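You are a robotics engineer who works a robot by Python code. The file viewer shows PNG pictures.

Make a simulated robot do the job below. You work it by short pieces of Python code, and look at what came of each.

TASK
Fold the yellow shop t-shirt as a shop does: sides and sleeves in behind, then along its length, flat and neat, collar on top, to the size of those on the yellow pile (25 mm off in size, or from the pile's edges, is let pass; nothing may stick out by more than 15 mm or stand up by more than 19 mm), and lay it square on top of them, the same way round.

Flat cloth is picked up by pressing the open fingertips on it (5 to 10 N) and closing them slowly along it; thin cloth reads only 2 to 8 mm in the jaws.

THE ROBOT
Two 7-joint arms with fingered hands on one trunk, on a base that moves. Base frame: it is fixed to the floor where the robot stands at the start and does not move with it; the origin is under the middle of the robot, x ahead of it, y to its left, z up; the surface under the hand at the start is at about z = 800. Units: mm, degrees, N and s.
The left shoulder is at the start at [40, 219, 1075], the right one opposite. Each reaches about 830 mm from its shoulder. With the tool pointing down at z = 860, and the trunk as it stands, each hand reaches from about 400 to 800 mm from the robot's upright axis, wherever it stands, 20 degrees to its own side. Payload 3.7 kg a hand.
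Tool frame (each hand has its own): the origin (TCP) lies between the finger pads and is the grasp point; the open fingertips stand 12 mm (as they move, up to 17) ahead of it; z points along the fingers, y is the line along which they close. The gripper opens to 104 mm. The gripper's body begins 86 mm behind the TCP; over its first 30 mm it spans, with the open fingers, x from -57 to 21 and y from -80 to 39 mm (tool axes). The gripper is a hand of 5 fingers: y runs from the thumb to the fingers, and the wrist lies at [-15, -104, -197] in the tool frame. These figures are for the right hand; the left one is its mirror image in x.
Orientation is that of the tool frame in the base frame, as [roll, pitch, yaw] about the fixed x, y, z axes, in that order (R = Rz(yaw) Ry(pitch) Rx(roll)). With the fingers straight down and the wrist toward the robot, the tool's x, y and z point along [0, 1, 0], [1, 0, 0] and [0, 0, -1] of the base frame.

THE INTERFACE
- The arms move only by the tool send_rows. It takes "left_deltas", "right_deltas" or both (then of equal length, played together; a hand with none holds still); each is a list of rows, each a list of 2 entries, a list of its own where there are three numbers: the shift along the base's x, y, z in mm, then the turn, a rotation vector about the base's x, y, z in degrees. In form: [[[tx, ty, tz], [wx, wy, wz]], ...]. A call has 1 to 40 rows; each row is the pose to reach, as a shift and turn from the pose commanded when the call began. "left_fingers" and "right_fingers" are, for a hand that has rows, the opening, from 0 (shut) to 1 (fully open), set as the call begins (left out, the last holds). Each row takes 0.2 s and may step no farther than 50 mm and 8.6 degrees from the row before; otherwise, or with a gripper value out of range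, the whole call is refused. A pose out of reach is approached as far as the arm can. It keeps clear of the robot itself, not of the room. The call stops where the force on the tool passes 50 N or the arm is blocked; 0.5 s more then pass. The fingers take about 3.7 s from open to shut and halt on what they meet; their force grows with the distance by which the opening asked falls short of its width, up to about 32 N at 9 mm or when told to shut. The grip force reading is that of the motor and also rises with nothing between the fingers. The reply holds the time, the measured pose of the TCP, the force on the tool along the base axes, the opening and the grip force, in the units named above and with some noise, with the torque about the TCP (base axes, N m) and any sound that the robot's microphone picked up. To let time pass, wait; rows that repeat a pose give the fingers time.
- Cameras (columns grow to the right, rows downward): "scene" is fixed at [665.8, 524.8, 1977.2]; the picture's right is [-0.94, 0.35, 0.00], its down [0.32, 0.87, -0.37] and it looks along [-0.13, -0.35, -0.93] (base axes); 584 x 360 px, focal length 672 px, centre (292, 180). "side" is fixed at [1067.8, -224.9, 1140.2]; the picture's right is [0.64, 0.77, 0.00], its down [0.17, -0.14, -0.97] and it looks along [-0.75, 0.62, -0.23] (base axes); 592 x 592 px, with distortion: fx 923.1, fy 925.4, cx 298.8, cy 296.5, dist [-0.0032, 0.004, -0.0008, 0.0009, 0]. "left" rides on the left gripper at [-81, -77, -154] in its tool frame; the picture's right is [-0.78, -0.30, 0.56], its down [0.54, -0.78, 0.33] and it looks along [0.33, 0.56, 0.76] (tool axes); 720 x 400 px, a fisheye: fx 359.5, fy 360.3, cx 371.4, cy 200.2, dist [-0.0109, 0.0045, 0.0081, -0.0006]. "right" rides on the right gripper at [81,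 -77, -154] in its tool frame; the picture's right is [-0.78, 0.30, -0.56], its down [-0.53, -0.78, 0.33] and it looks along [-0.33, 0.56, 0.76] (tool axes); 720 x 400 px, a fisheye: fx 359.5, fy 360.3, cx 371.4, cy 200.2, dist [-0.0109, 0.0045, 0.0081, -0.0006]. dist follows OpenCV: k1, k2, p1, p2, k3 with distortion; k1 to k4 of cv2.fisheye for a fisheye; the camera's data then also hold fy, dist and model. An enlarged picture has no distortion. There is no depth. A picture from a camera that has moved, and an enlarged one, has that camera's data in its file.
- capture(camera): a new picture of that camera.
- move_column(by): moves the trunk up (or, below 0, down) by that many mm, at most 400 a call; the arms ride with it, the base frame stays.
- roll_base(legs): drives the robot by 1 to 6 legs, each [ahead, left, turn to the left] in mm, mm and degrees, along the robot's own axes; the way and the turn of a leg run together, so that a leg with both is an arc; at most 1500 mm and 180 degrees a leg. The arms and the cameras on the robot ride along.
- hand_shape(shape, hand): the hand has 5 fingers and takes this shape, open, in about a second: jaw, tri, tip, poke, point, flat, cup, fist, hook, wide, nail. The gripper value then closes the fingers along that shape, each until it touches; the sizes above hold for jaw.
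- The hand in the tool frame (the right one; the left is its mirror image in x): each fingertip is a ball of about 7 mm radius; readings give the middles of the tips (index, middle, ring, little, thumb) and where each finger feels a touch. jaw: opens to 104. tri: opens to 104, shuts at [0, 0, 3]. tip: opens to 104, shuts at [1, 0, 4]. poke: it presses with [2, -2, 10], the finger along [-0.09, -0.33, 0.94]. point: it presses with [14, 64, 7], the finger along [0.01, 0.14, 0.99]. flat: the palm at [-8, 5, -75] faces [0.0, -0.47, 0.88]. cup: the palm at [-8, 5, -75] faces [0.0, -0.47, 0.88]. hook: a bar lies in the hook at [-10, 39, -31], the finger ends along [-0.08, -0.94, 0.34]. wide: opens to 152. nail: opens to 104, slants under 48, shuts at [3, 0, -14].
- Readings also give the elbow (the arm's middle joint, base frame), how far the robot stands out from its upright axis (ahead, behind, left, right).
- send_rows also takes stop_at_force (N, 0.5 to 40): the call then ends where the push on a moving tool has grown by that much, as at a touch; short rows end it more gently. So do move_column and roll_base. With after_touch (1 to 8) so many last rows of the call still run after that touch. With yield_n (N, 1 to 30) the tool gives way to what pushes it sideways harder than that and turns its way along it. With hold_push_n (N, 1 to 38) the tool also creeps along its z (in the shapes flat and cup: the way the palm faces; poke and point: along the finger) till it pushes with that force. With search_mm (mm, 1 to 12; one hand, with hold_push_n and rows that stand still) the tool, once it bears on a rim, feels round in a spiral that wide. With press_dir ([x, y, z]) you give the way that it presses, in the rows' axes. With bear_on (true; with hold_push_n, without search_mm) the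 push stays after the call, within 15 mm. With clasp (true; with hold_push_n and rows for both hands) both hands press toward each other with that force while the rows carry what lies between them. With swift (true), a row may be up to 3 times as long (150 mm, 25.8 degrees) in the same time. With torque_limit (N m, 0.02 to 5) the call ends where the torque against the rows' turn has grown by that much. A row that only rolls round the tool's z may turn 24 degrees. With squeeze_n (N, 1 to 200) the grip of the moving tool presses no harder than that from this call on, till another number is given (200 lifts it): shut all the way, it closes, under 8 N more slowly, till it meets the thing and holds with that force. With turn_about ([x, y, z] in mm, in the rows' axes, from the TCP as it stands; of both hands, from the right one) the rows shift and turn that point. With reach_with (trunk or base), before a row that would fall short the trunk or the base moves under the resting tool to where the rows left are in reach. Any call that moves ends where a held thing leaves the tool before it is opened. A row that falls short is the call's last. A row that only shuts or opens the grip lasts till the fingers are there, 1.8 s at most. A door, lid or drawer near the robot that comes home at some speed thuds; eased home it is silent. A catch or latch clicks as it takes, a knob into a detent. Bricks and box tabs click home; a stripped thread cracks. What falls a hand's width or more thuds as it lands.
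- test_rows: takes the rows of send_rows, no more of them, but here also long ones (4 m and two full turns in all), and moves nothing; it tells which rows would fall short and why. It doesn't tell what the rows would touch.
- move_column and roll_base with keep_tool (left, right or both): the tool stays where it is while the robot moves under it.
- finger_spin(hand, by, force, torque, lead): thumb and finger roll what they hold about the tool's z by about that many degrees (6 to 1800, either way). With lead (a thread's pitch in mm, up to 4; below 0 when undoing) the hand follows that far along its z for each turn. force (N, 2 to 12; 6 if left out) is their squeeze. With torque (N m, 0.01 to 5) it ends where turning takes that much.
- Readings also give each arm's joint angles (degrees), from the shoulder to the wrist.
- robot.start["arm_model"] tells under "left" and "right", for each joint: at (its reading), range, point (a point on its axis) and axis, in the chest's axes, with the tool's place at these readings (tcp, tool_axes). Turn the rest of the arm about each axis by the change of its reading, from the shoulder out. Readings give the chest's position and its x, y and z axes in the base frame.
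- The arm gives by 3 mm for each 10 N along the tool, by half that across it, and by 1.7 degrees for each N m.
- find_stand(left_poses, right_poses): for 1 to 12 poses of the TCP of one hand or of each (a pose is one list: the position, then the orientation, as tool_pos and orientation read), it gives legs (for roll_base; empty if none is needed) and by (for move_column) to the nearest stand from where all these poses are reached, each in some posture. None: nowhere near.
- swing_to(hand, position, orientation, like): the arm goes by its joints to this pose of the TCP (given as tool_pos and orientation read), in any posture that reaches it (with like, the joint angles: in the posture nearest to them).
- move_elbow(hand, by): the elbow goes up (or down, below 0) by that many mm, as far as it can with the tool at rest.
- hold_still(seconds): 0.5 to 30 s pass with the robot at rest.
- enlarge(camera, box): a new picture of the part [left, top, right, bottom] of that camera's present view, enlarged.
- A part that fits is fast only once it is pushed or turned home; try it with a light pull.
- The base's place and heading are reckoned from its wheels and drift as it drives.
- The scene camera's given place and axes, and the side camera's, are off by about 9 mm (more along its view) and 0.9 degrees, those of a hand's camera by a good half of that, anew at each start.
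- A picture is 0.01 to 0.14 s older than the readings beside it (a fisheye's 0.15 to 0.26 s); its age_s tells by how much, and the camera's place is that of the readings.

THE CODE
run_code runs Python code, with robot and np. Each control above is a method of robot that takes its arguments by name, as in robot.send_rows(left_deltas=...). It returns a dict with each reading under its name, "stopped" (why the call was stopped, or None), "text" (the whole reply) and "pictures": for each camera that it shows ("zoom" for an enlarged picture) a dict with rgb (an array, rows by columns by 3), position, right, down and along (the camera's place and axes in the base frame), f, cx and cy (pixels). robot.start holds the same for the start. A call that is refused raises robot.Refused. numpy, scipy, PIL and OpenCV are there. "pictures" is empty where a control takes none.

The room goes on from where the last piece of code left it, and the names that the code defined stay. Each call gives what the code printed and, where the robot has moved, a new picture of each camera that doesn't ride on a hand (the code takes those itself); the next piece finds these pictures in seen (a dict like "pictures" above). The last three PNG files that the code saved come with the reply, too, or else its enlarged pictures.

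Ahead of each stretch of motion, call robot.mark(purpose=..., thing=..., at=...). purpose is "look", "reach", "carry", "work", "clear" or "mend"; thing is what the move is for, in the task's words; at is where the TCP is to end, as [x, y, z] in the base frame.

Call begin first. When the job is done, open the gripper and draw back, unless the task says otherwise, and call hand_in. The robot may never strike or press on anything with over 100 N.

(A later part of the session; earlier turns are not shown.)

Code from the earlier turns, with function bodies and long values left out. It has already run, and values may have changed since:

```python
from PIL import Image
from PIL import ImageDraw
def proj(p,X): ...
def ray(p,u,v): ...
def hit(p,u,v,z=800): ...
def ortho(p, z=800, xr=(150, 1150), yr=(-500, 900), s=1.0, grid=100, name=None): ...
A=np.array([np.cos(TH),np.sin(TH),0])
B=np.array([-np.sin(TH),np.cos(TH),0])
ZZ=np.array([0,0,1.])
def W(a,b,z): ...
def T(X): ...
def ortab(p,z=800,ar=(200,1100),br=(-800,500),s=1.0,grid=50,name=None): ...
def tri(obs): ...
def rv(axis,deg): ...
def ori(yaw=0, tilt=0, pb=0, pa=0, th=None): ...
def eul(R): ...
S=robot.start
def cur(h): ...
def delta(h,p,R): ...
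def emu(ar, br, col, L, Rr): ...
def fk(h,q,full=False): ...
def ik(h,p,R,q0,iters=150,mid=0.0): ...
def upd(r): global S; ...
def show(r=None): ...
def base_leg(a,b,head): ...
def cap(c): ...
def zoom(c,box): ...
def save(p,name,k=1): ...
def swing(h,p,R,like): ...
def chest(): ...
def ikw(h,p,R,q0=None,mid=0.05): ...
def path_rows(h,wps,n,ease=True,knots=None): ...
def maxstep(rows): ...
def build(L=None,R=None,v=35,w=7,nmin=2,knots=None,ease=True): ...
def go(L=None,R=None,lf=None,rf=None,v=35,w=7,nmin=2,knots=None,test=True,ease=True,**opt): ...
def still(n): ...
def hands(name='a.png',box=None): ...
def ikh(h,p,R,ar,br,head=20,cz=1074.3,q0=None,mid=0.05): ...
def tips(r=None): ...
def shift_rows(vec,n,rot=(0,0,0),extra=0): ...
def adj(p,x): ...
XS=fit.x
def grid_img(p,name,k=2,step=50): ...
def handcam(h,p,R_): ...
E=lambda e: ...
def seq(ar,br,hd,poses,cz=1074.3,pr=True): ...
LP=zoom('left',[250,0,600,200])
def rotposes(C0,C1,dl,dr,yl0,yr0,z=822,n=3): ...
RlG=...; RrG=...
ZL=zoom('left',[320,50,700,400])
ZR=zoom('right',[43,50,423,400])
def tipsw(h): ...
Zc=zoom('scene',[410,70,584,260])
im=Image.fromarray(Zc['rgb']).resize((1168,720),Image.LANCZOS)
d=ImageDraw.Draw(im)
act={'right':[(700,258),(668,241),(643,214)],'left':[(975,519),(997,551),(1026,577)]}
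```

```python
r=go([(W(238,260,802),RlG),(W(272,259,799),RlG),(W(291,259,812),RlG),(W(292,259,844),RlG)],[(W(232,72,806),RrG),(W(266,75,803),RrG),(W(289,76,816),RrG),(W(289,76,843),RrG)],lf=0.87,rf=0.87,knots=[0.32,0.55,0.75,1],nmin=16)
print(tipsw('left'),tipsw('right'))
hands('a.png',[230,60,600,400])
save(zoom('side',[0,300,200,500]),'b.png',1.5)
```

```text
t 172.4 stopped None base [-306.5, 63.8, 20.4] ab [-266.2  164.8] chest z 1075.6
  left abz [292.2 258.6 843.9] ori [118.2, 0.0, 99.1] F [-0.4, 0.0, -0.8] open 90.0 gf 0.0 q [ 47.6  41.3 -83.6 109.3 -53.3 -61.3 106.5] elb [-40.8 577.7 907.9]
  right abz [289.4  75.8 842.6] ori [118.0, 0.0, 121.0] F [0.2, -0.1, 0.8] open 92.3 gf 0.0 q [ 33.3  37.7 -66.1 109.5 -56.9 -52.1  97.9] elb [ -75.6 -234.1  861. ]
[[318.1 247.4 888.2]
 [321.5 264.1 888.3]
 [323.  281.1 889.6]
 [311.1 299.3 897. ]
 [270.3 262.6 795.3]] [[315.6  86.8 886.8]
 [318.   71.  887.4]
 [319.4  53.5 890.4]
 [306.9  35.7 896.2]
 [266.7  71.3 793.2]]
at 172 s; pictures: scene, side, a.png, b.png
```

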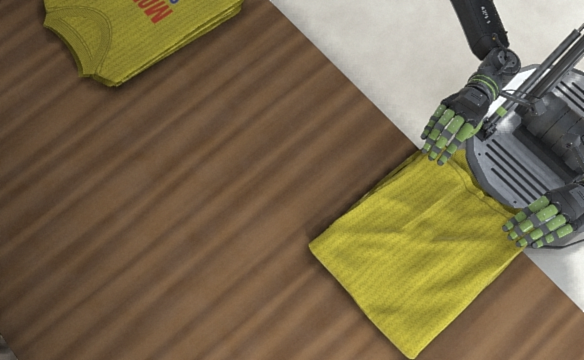

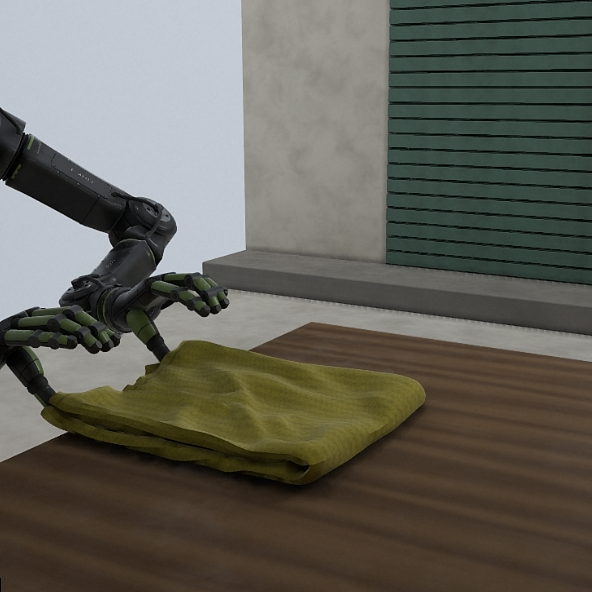

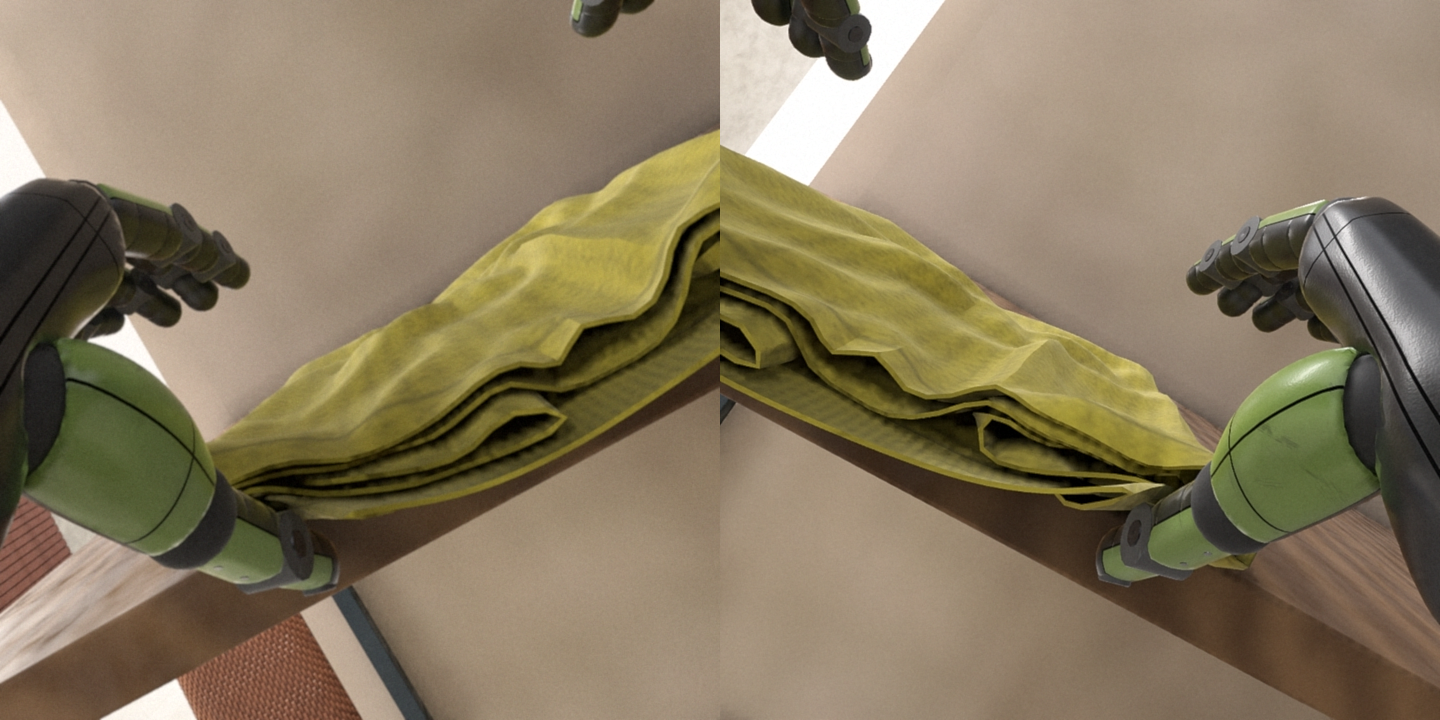

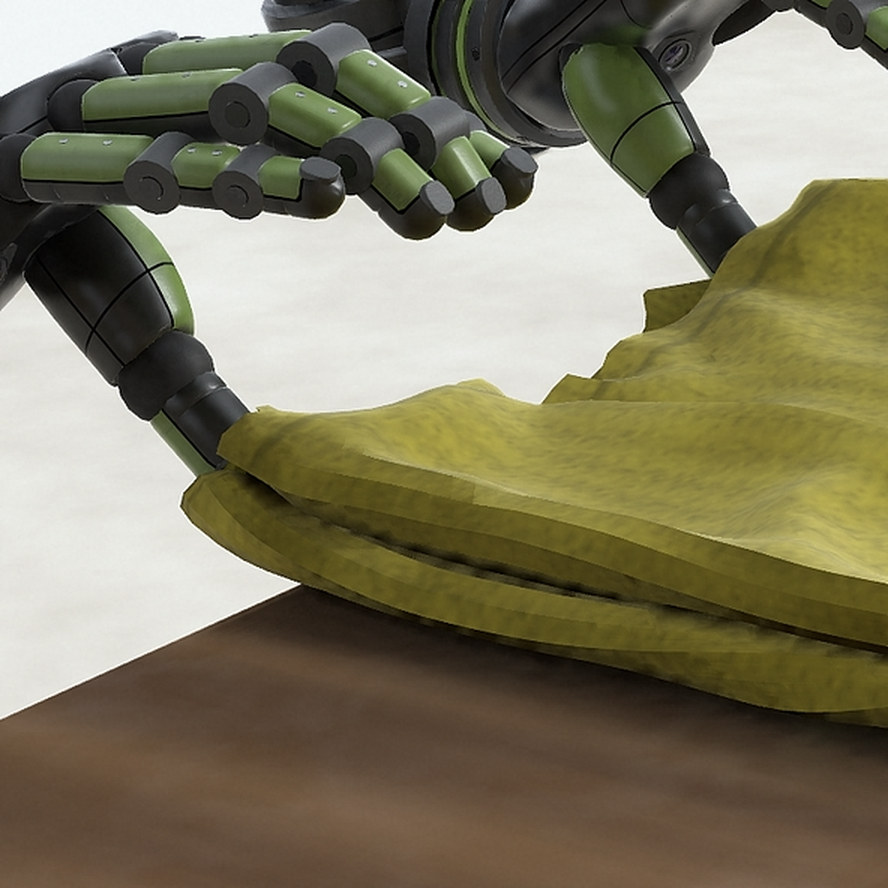

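```python
save(zoom('right',[290,240,440,380]),'a.png',1.4)
save(zoom('left',[500,60,720,260]),'b.png',1.4)
save(zoom('left',[310,240,460,380]),'c.png',1.4)
```

```text
at 172 s; pictures: a.png, b.png, c.png
```

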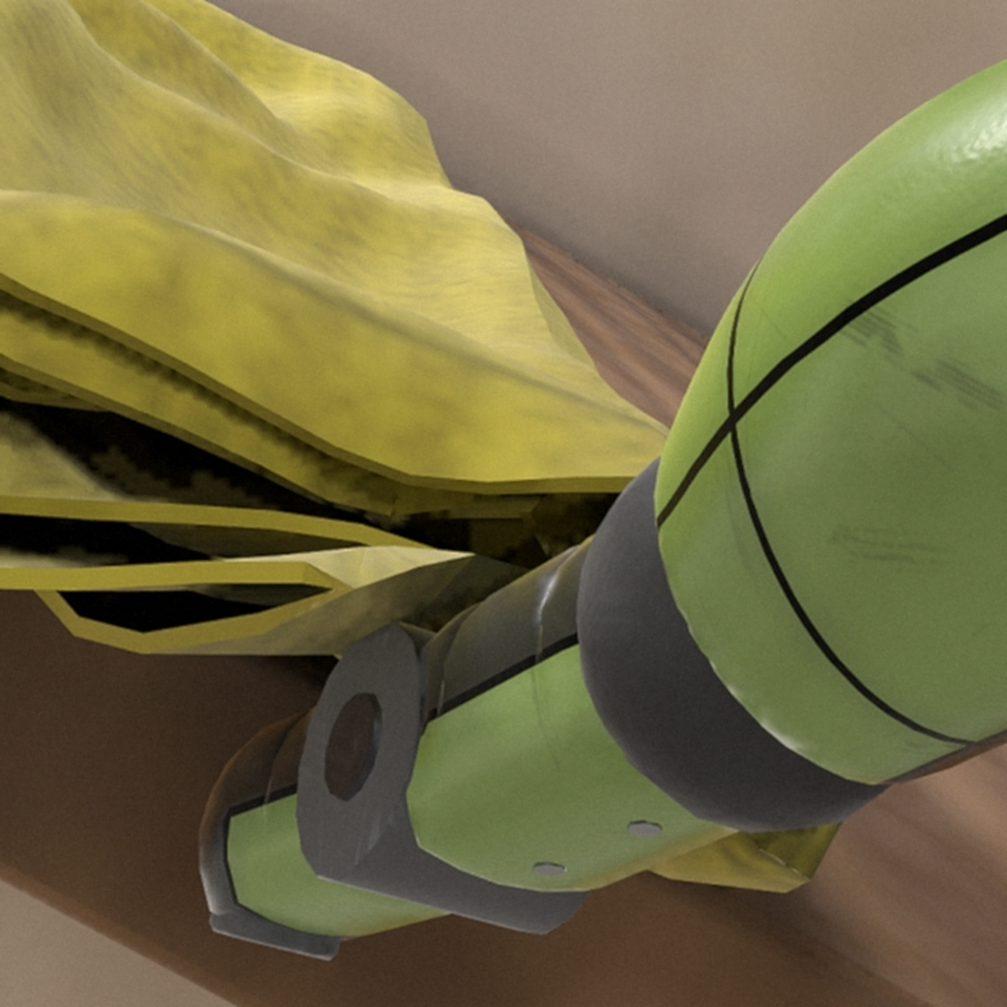

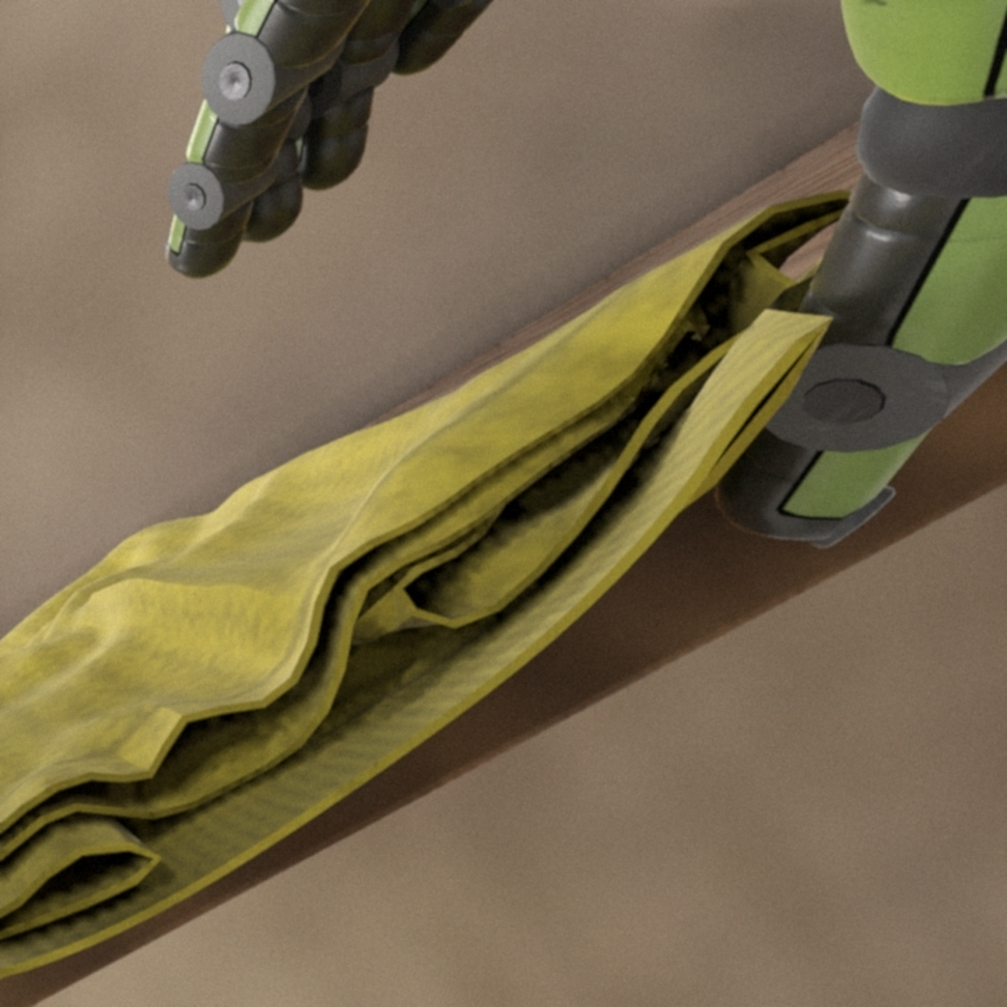

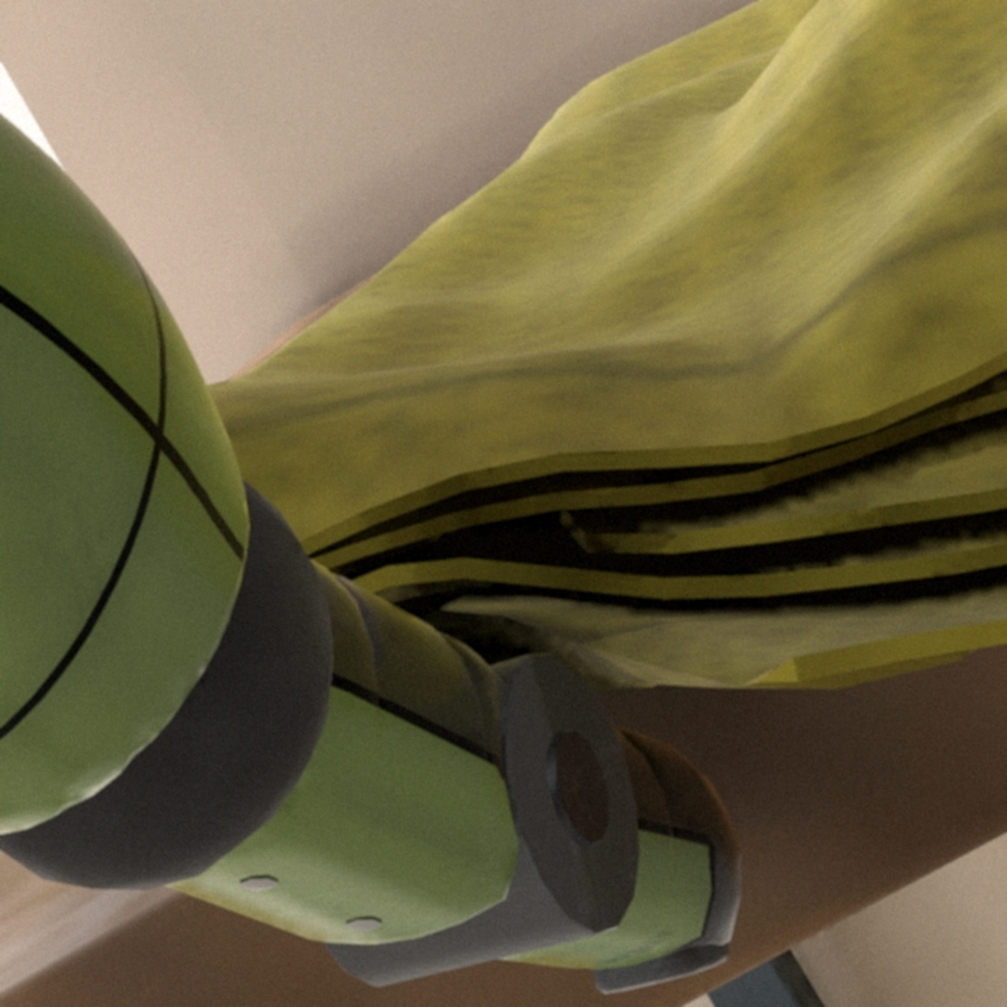

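```python
rows=[[list(map(float,ZZ*(-11*max(0,(i-6)/9)))),[0,0,0]] for i in range(16)]
r=upd(robot.send_rows(left_deltas=rows,right_deltas=rows,left_fingers=0,right_fingers=0,squeeze_n=16)); show(); tips()
hands('a.png',[230,100,560,400])
save(zoom('side',[0,280,230,510]),'b.png',1.5)
save(zoom('scene',[390,110,584,280]),'c.png',2)
```

```text
t 179.5 stopped None base [-306.5, 63.8, 20.4] ab [-266.2  164.8] chest z 1075.7
  left abz [292.1 258.9 832.6] ori [118.2, 0.0, 99.1] F [-0.5, 0.0, -0.5] open 0.0 gf 16.3 q [ 46.4  40.7 -83.8 107.6 -55.2 -61.  108.1] elb [-42.8 575.3 903. ]
  right abz [289.   75.6 831.4] ori [117.9, 0.0, 121.0] F [0.0, 0.0, 1.0] open 0.0 gf 15.8 q [ 32.9  37.5 -67.2 107.8 -59.3 -52.2 100.5] elb [ -77.2 -232.6  860. ]
   left tips [[-6.0, 3.7, 4.4], [10.8, 5.0, 5.0], [28.1, 0.1, 0.7], [42.9, 2.3, -12.4], [0.2, -15.0, 4.2]] tq [-0.01, -0.14, -0.09]
   right tips [[4.1, 4.0, 3.4], [-9.8, 3.3, 4.6], [-27.1, 0.3, 0.5], [-43.0, 2.0, -11.9], [-0.6, -15.3, 4.3]] tq [-0.06, 0.11, 0.04]
at 180 s; pictures: scene, side, a.png, b.png, c.png
```

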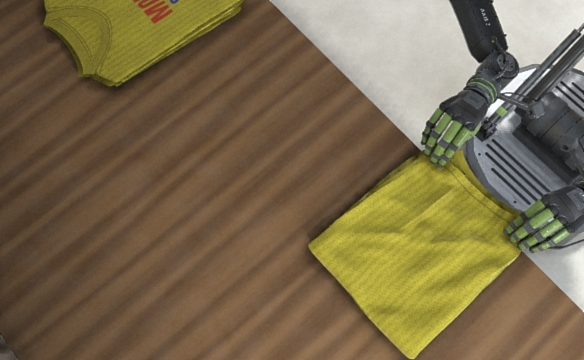

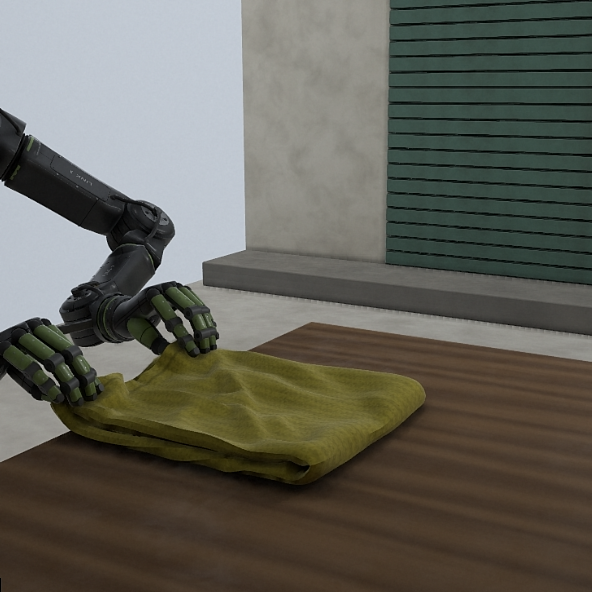

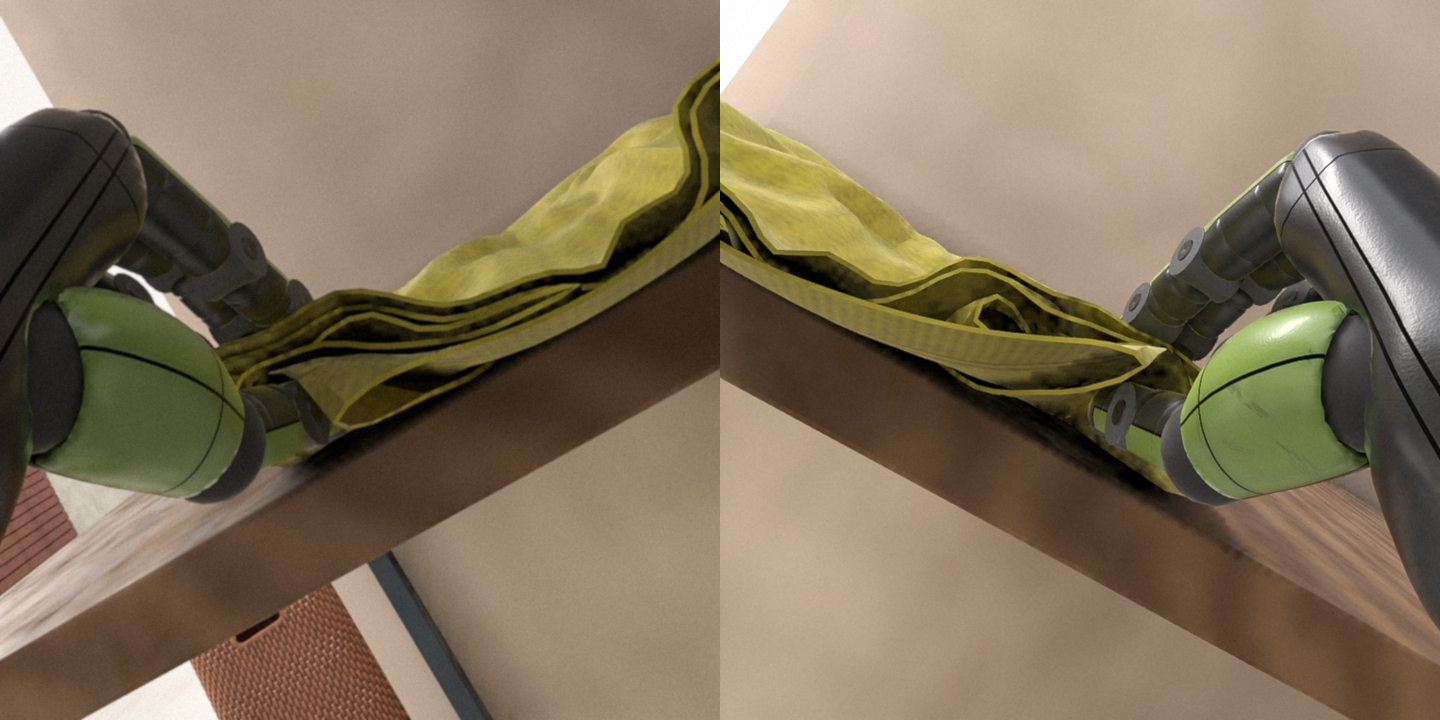

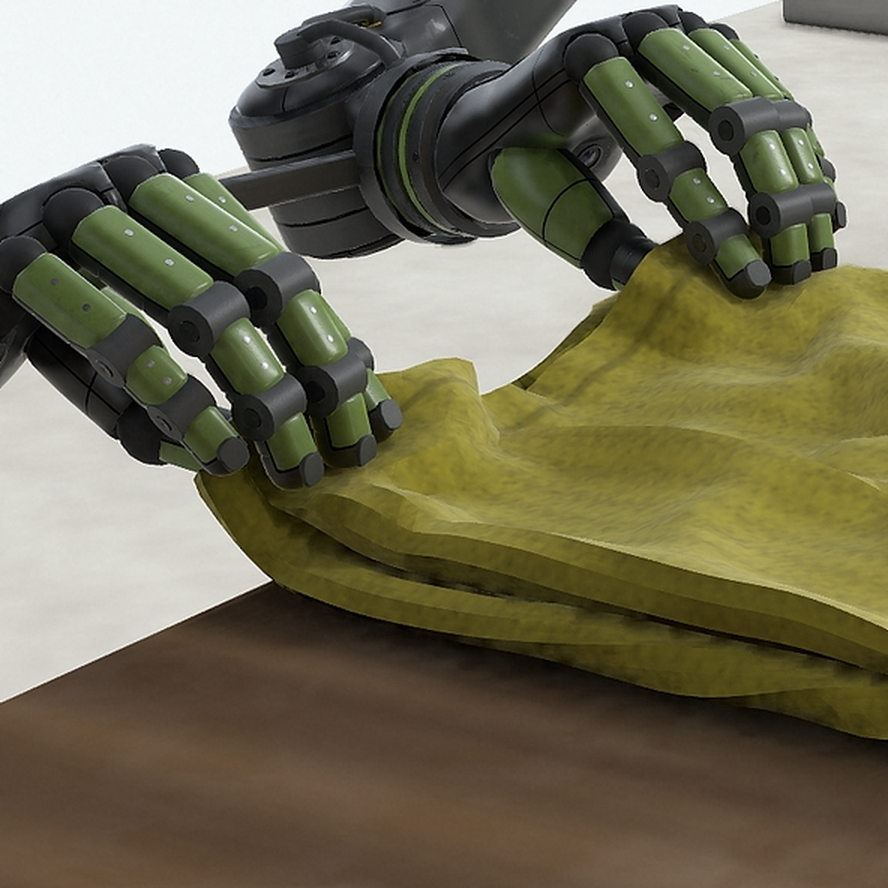

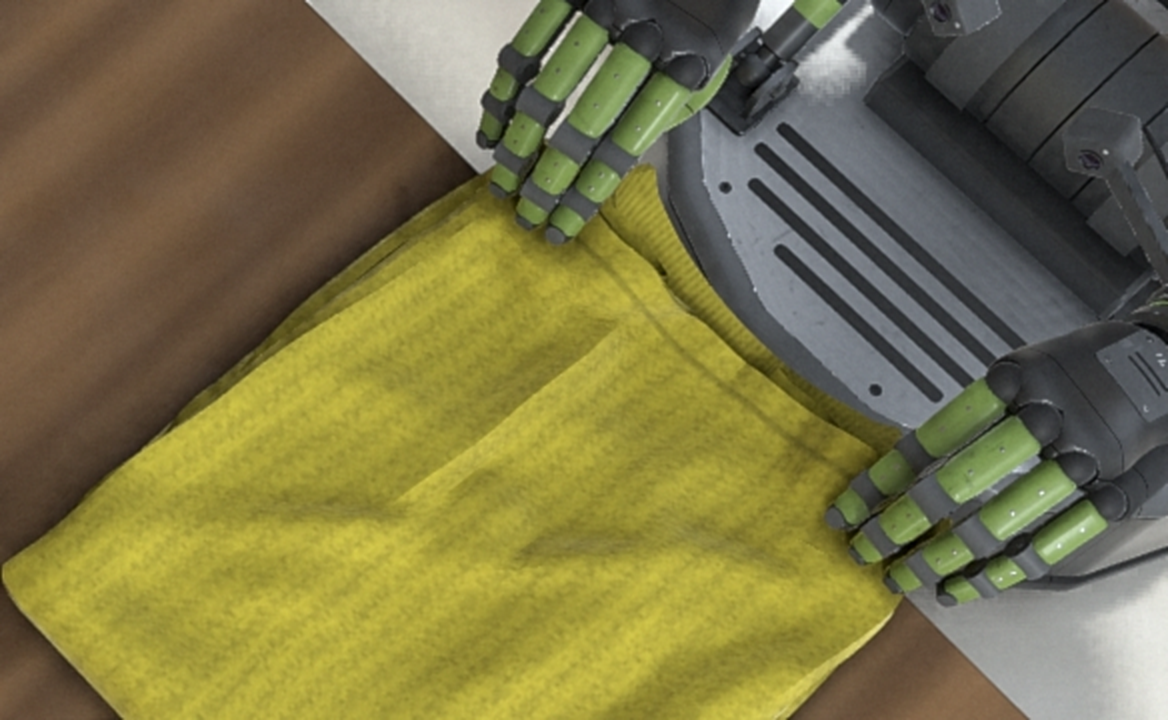

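```python
def G(th,yaw=0): # both hands turned rigidly about the table's b axis (then about z)
    return rv(ZZ,yaw)@ori(-11,62,th), rv(ZZ,yaw)@ori(11,62,th)
def both(a,b,z,th,yaw=0,half=92):
    Rl_,Rr_=G(th,yaw); off=rv(ZZ,yaw)@B*half; c=W(a,b,z)
    return (c+off+A*1.3,Rl_),(c-off-A*1.3,Rr_)
for cz in (1075,1175):
  for ar in (-30,30,90):
    print(cz,ar)
    seq(ar,-580,0,[('hang',0,*both(316,-580,1165,45)),('touch',0,*both(316,-580,1115,55)),('mid ',0,*both(475,-580,1040,70)),('end ',0,*both(618,-580,862,100)),('out ',0,*both(690,-580,865,85))],cz)
```

```text
1075 -30
hang | l [130  45 -71 130  90 -92  84] e0.0 m14 elb[ 184 -150 1234] | r [131  45 -72 130  90 -92  85] e0.0 m14 elb[  184 -1011  1237]
touch | l [124  46 -73 130  92 -91  86] e0.0 m14 elb[ 198 -148 1213] | r [125  45 -74 131  93 -91  86] e0.0 m13 elb[  199 -1013  1216]
mid  | l [102  36 -74  97  82 -87  61] e0.0 m28 elb[ 270 -192 1136] | r [102  36 -75  98  82 -87  61] e0.0 m28 elb[ 271 -970 1136]
end  | l [ 86   0 -59  15  70 -89  15] e28.8 m-10 elb[ 326 -379 1066] | r [ 87   0 -64  15  74 -88  16] e27.3 m-10 elb[ 326 -784 1067]
out  | l [ 86   0 -59  15  65 -74  13] e40.1 m-10 elb[ 326 -379 1066] | r [ 87   0 -64  15  70 -73  14] e38.7 m-10 elb[ 326 -784 1067]
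1075 30
hang | l [138  46 -68 135 100 -94  92] e0.0 m9 elb[ 220 -149 1256] | r [139  45 -68 135 100 -95  93] e0.0 m9 elb[  220 -1011  1260]
touch | l [132  46 -70 138 102 -92  94] e0.0 m6 elb[ 237 -146 1236] | r [132  45 -71 138 102 -92  95] e0.0 m6 elb[  239 -1014  1239]
mid  | l [105  41 -76 111  86 -88  70] e0.0 m27 elb[ 310 -169 1147] | r [106  40 -76 111  86 -88  71] e0.0 m27 elb[ 312 -992 1148]
end  | l [ 84  10 -71  36  82 -92  27] e0.0 m11 elb[ 383 -328 1051] | r [ 84  10 -71  38  83 -92  28] e0.0 m13 elb[ 383 -838 1050]
out  | l [ 86   1 -60  19  67 -79  15] e0.0 m-6 elb[ 386 -372 1063] | r [ 85   3 -60  23  67 -80  17] e0.0 m-2 elb[ 386 -798 1058]
1075 90
hang | l [145  44 -61 139 111 -97 100] e0.0 m5 elb[ 258 -155 1279] | r [145  43 -62 138 112 -98 101] e0.0 m6 elb[  259 -1004  1282]
touch | l [139  45 -65 142 114 -93 102] e1.1 m2 elb[ 276 -151 1262] | r [139  43 -64 142 114 -94 104] e0.4 m2 elb[  281 -1007  1263]
mid  | l [109  45 -76 123  90 -89  79] e0.0 m21 elb[ 353 -154 1160] | r [110  44 -76 123  91 -89  80] e0.0 m21 elb[  354 -1007  1162]
end  | l [ 83  24 -77  66  89 -90  44] e0.0 m25 elb[ 425 -254 1045] | r [ 83  24 -77  67  89 -90  44] e0.0 m25 elb[ 425 -910 1044]
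out  | l [ 81  20 -70  60  74 -82  37] e0.0 m33 elb[ 430 -272 1034] | r [ 81  20 -70  61  74 -83  38] e0.0 m32 elb[ 430 -892 1033]
1175 -30
hang | l [125  47 -83 142  78 -85  95] e10.1 m2 elb[ 193 -143 1312] | r [108  42 -64 142  75 -99  92] e10.2 m2 elb[  240 -1002  1261]
touch | l [113  48 -81 142  77 -86  94] e5.5 m2 elb[ 216 -141 1270] | r [103  44 -69 142  75 -95  93] e5.9 m2 elb[  241 -1010  1234]
mid  | l [ 86  38 -72 104  69 -83  63] e0.0 m32 elb[ 269 -182 1163] | r [ 86  38 -72 105  69 -83  64] e0.0 m32 elb[ 271 -980 1163]
end  | l [ 77   0 -60  15  68 -80  14] e34.3 m-10 elb[ 320 -379 1117] | r [ 78   0 -65  15  73 -79  14] e32.8 m-10 elb[ 321 -784 1117]
out  | l [ 77   0 -60  15  65 -64  12] e46.2 m-10 elb[ 320 -379 1117] | r [ 78   0 -66  15  70 -64  13] e44.7 m-10 elb[ 321 -784 1118]
1175 30
hang | l [149  44 -94 142  95 -77  99] e34.2 m2 elb[ 194 -159 1385] | r [ 110   33  -54  142   87 -112  101] e33.8 m2 elb[ 324 -959 1281]
touch | l [141  43 -99 142  93 -74  99] e34.6 m2 elb[ 225 -160 1364] | r [  97   33  -54  142   84 -113   99] e34.5 m2 elb[ 341 -958 1222]
mid  | l [ 88  43 -74 118  71 -85  73] e0.0 m26 elb[ 313 -160 1172] | r [ 88  42 -74 119  71 -85  74] e0.0 m25 elb[  315 -1001  1173]
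end  | l [ 75   6 -67  28  75 -84  21] e0.0 m3 elb[ 377 -348 1101] | r [ 75   7 -67  31  75 -84  23] e0.0 m6 elb[ 376 -820 1098]
out  | l [ 78  -1 -60  12  66 -68  10] e4.1 m-13 elb[ 380 -387 1120] | r [ 79  -3 -60   8  67 -67   9] e1.4 m-17 elb[ 380 -765 1125]
1175 90
hang | l [166  39 -93 142 113 -75 101] e51.5 m2 elb[ 192 -179 1427] | r [ 124   26  -52  142  104 -113  115] e50.4 m2 elb[ 363 -925 1350]
touch | l [ 161   36 -103  142  112  -67  100] e58.6 m2 elb[ 219 -193 1429] | r [ 111   25  -55  142  100 -113  114] e57.9 m2 elb[ 399 -920 1293]
mid  | l [ 91  46 -75 131  73 -87  83] e0.0 m13 elb[ 361 -146 1184] | r [ 91  46 -76 131  73 -87  84] e0.0 m13 elb[  364 -1015  1186]
end  | l [ 71  21 -73  62  79 -84  40] e0.0 m31 elb[ 416 -264 1082] | r [ 71  22 -73  63  79 -84  41] e0.0 m31 elb[ 416 -900 1081]
out  | l [ 70  18 -67  56  66 -75  34] e0.0 m31 elb[ 420 -282 1077] | r [ 70  18 -67  57  66 -75  35] e0.0 m32 elb[ 419 -882 1076]
at 180 s; pictures: none, as the robot has not moved
```

```python
print('table right end',T(hit(LP,0,440/1.5,800)),T(hit(LP,430/1.5,0,800)))
robot.mark(purpose='carry',thing='yellow t-shirt, to the yellow pile',at=list(map(float,W(618,-490,860))))
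def go2(ws,**k):
    b_=[both(*w_) for w_ in ws]; return go([x[0] for x in b_],[x[1] for x in b_],**k)
r=go2([(300,167.3,900,10),(318,167.3,1000,28),(330,167.3,1090,40),(332,167.3,1175,45)],v=20,knots=[0.2,0.5,0.76,1]); tips()
hands('a.png')
save(zoom('side',[0,0,400,560]),'b.png',1.7)
```

```text
table right end [  860.3 -1034.8   800. ] [  363.4 -1048.1   800. ]
t 184.6 stopped None base [-306.5, 63.8, 20.4] ab [-266.2  164.8] chest z 1073.5
  left abz [ 333.1  259.3 1175.4] ori [162.0, 7.7, 101.9] F [-0.6, 0.0, -1.0] open 0.0 gf 15.8 q [106.5  28.9 -65.1  83.6  64.5 -81.7  48.4] elb [  44.9  521.2 1163.2]
  right abz [ 331.3   75.5 1175.7] ori [162.7, -7.9, 118.0] F [0.2, 0.3, -0.5] open 0.0 gf 16.5 q [ 98.5  23.5 -50.9  83.2  55.1 -90.7  44.3] elb [  65.1 -166.1 1131.1]
   left tips [[-6.5, 2.5, 3.7], [10.8, 3.9, 4.3], [28.1, 0.1, 0.7], [42.9, 2.3, -12.4], [0.2, -15.0, 4.2]] tq [-0.04, -0.15, -0.04]
   right tips [[4.1, 4.0, 3.4], [-9.6, 2.3, 5.2], [-27.1, 0.3, 0.5], [-43.0, 2.0, -11.9], [-0.6, -15.3, 4.3]] tq [-0.02, 0.04, 0.02]
at 186 s; pictures: scene, side, a.png, b.png
```

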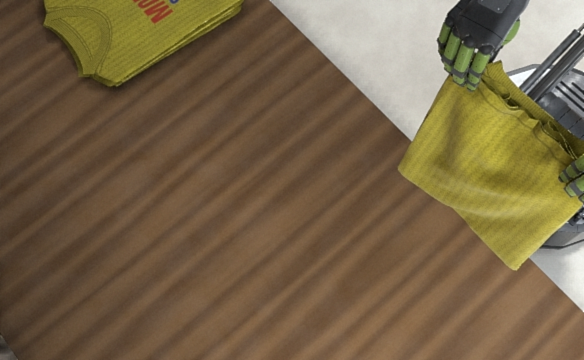

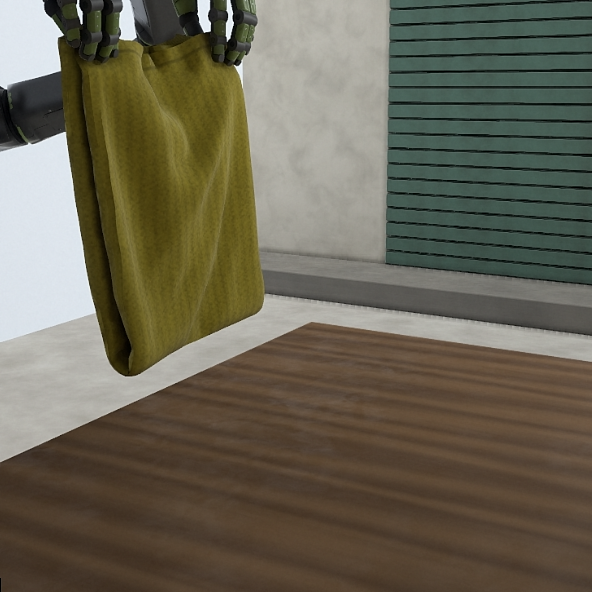

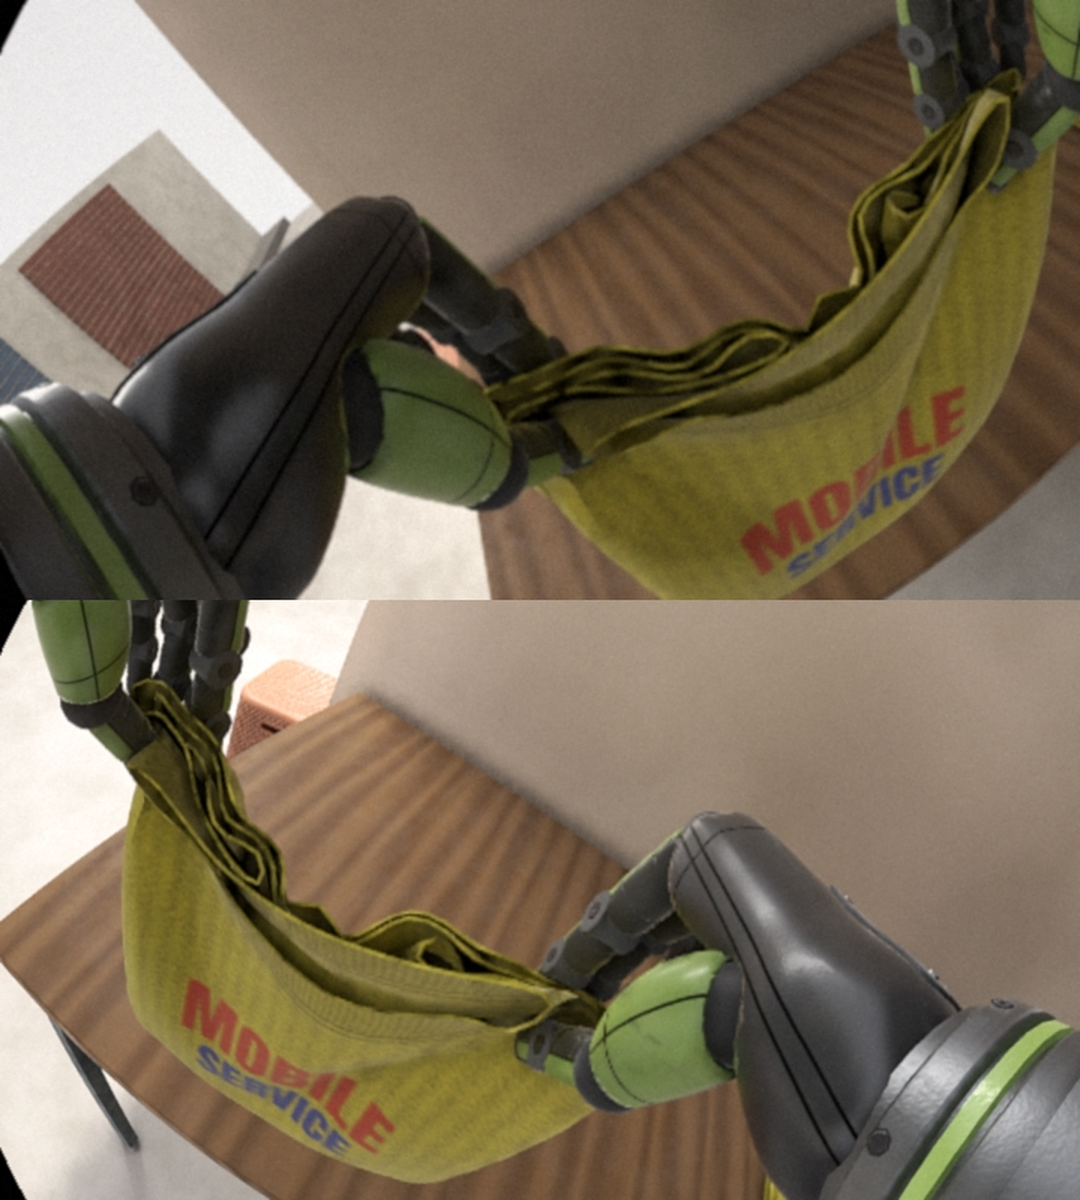

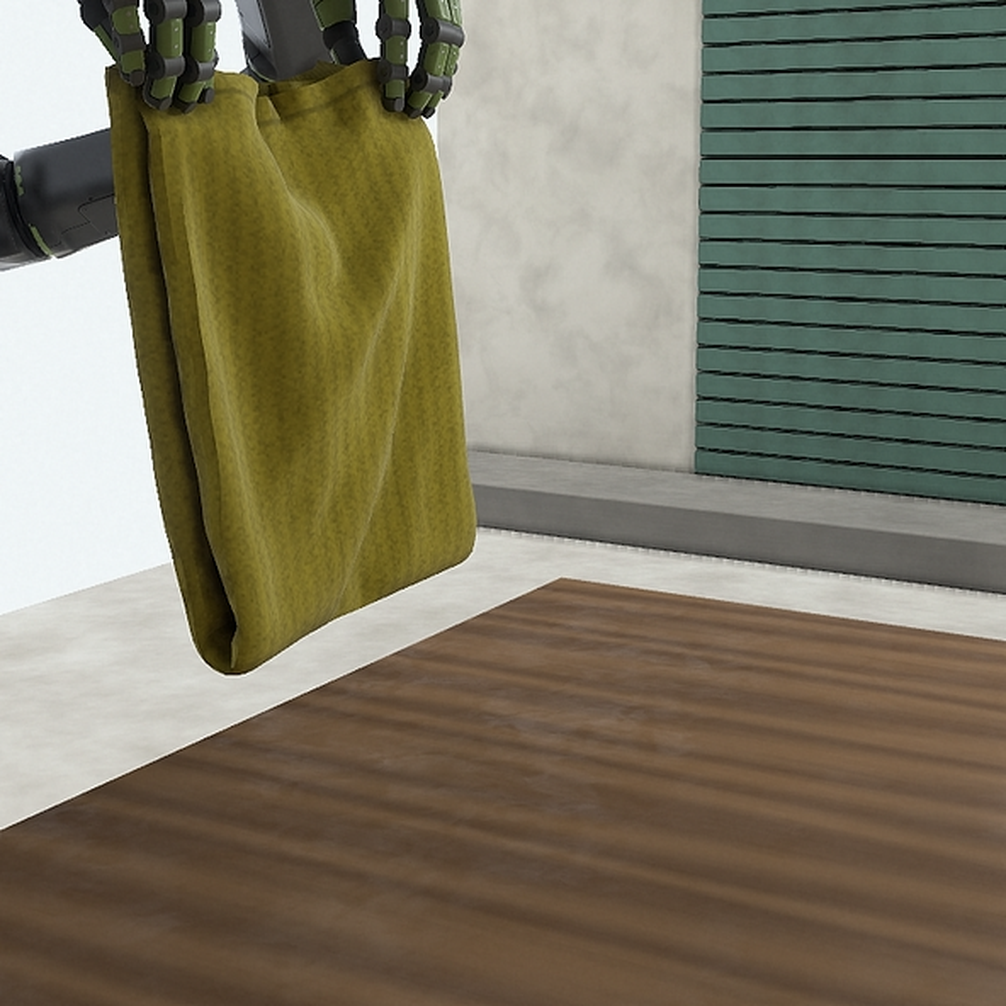

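```python
sdA=adj(cap('side'),XS); scA=cap('scene')
for nm,a_,b_ in [('bottom R',(128,376),(400,172)),('bottom L',(261,308),(516,269))]:
    X,e=tri([(sdA,*a_),(scA,*b_)]); print(nm,T(X),np.round(e,1))
r=upd(robot.roll_base(legs=[base_leg(-266,-572,20)])); show(); tips()
hands('a.png')
L1=cap('left'); R1=cap('right')
im=np.hstack([np.array(ortab(L1,818,(250,750),(-800,-380),1.7,grid=20)),np.array(ortab(R1,818,(250,750),(-800,-380),1.7,grid=20))]); Image.fromarray(im).save('b.png')
```

```text
bottom R [361.2  41.9 869.6] [3.9 3.9]
bottom L [344.1 298.3 882.7] [0.5 0.5]
t 190.9 stopped None base [-61.5, -632.1, 18.8] ab [-274.  -572.9] chest z 1073.6
  left abz [ 328.4 -494.7 1174.7] ori [161.9, 7.7, 100.4] F [-0.4, 0.0, -0.9] open 0.0 gf 15.9 q [106.4  28.8 -65.2  83.6  64.4 -81.6  48.4] elb [  46.1 -224.4 1163.1]
  right abz [ 320.7 -678.3 1174.9] ori [162.7, -7.8, 116.4] F [0.1, 0.0, -0.2] open 0.0 gf 16.0 q [ 98.5  23.5 -51.   83.2  55.  -90.7  44.2] elb [  48.6 -912.7 1131. ]
   left tips [[-6.5, 2.5, 3.7], [10.8, 3.9, 4.3], [28.1, 0.1, 0.7], [42.9, 2.3, -12.4], [0.2, -15.0, 4.2]] tq [-0.03, -0.13, -0.04]
   right tips [[4.1, 4.0, 3.4], [-9.6, 2.3, 5.2], [-27.1, 0.3, 0.5], [-43.0, 2.0, -11.9], [-0.6, -15.3, 4.3]] tq [0.0, 0.05, 0.03]
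at 191 s; pictures: scene, side, a.png, b.png
```

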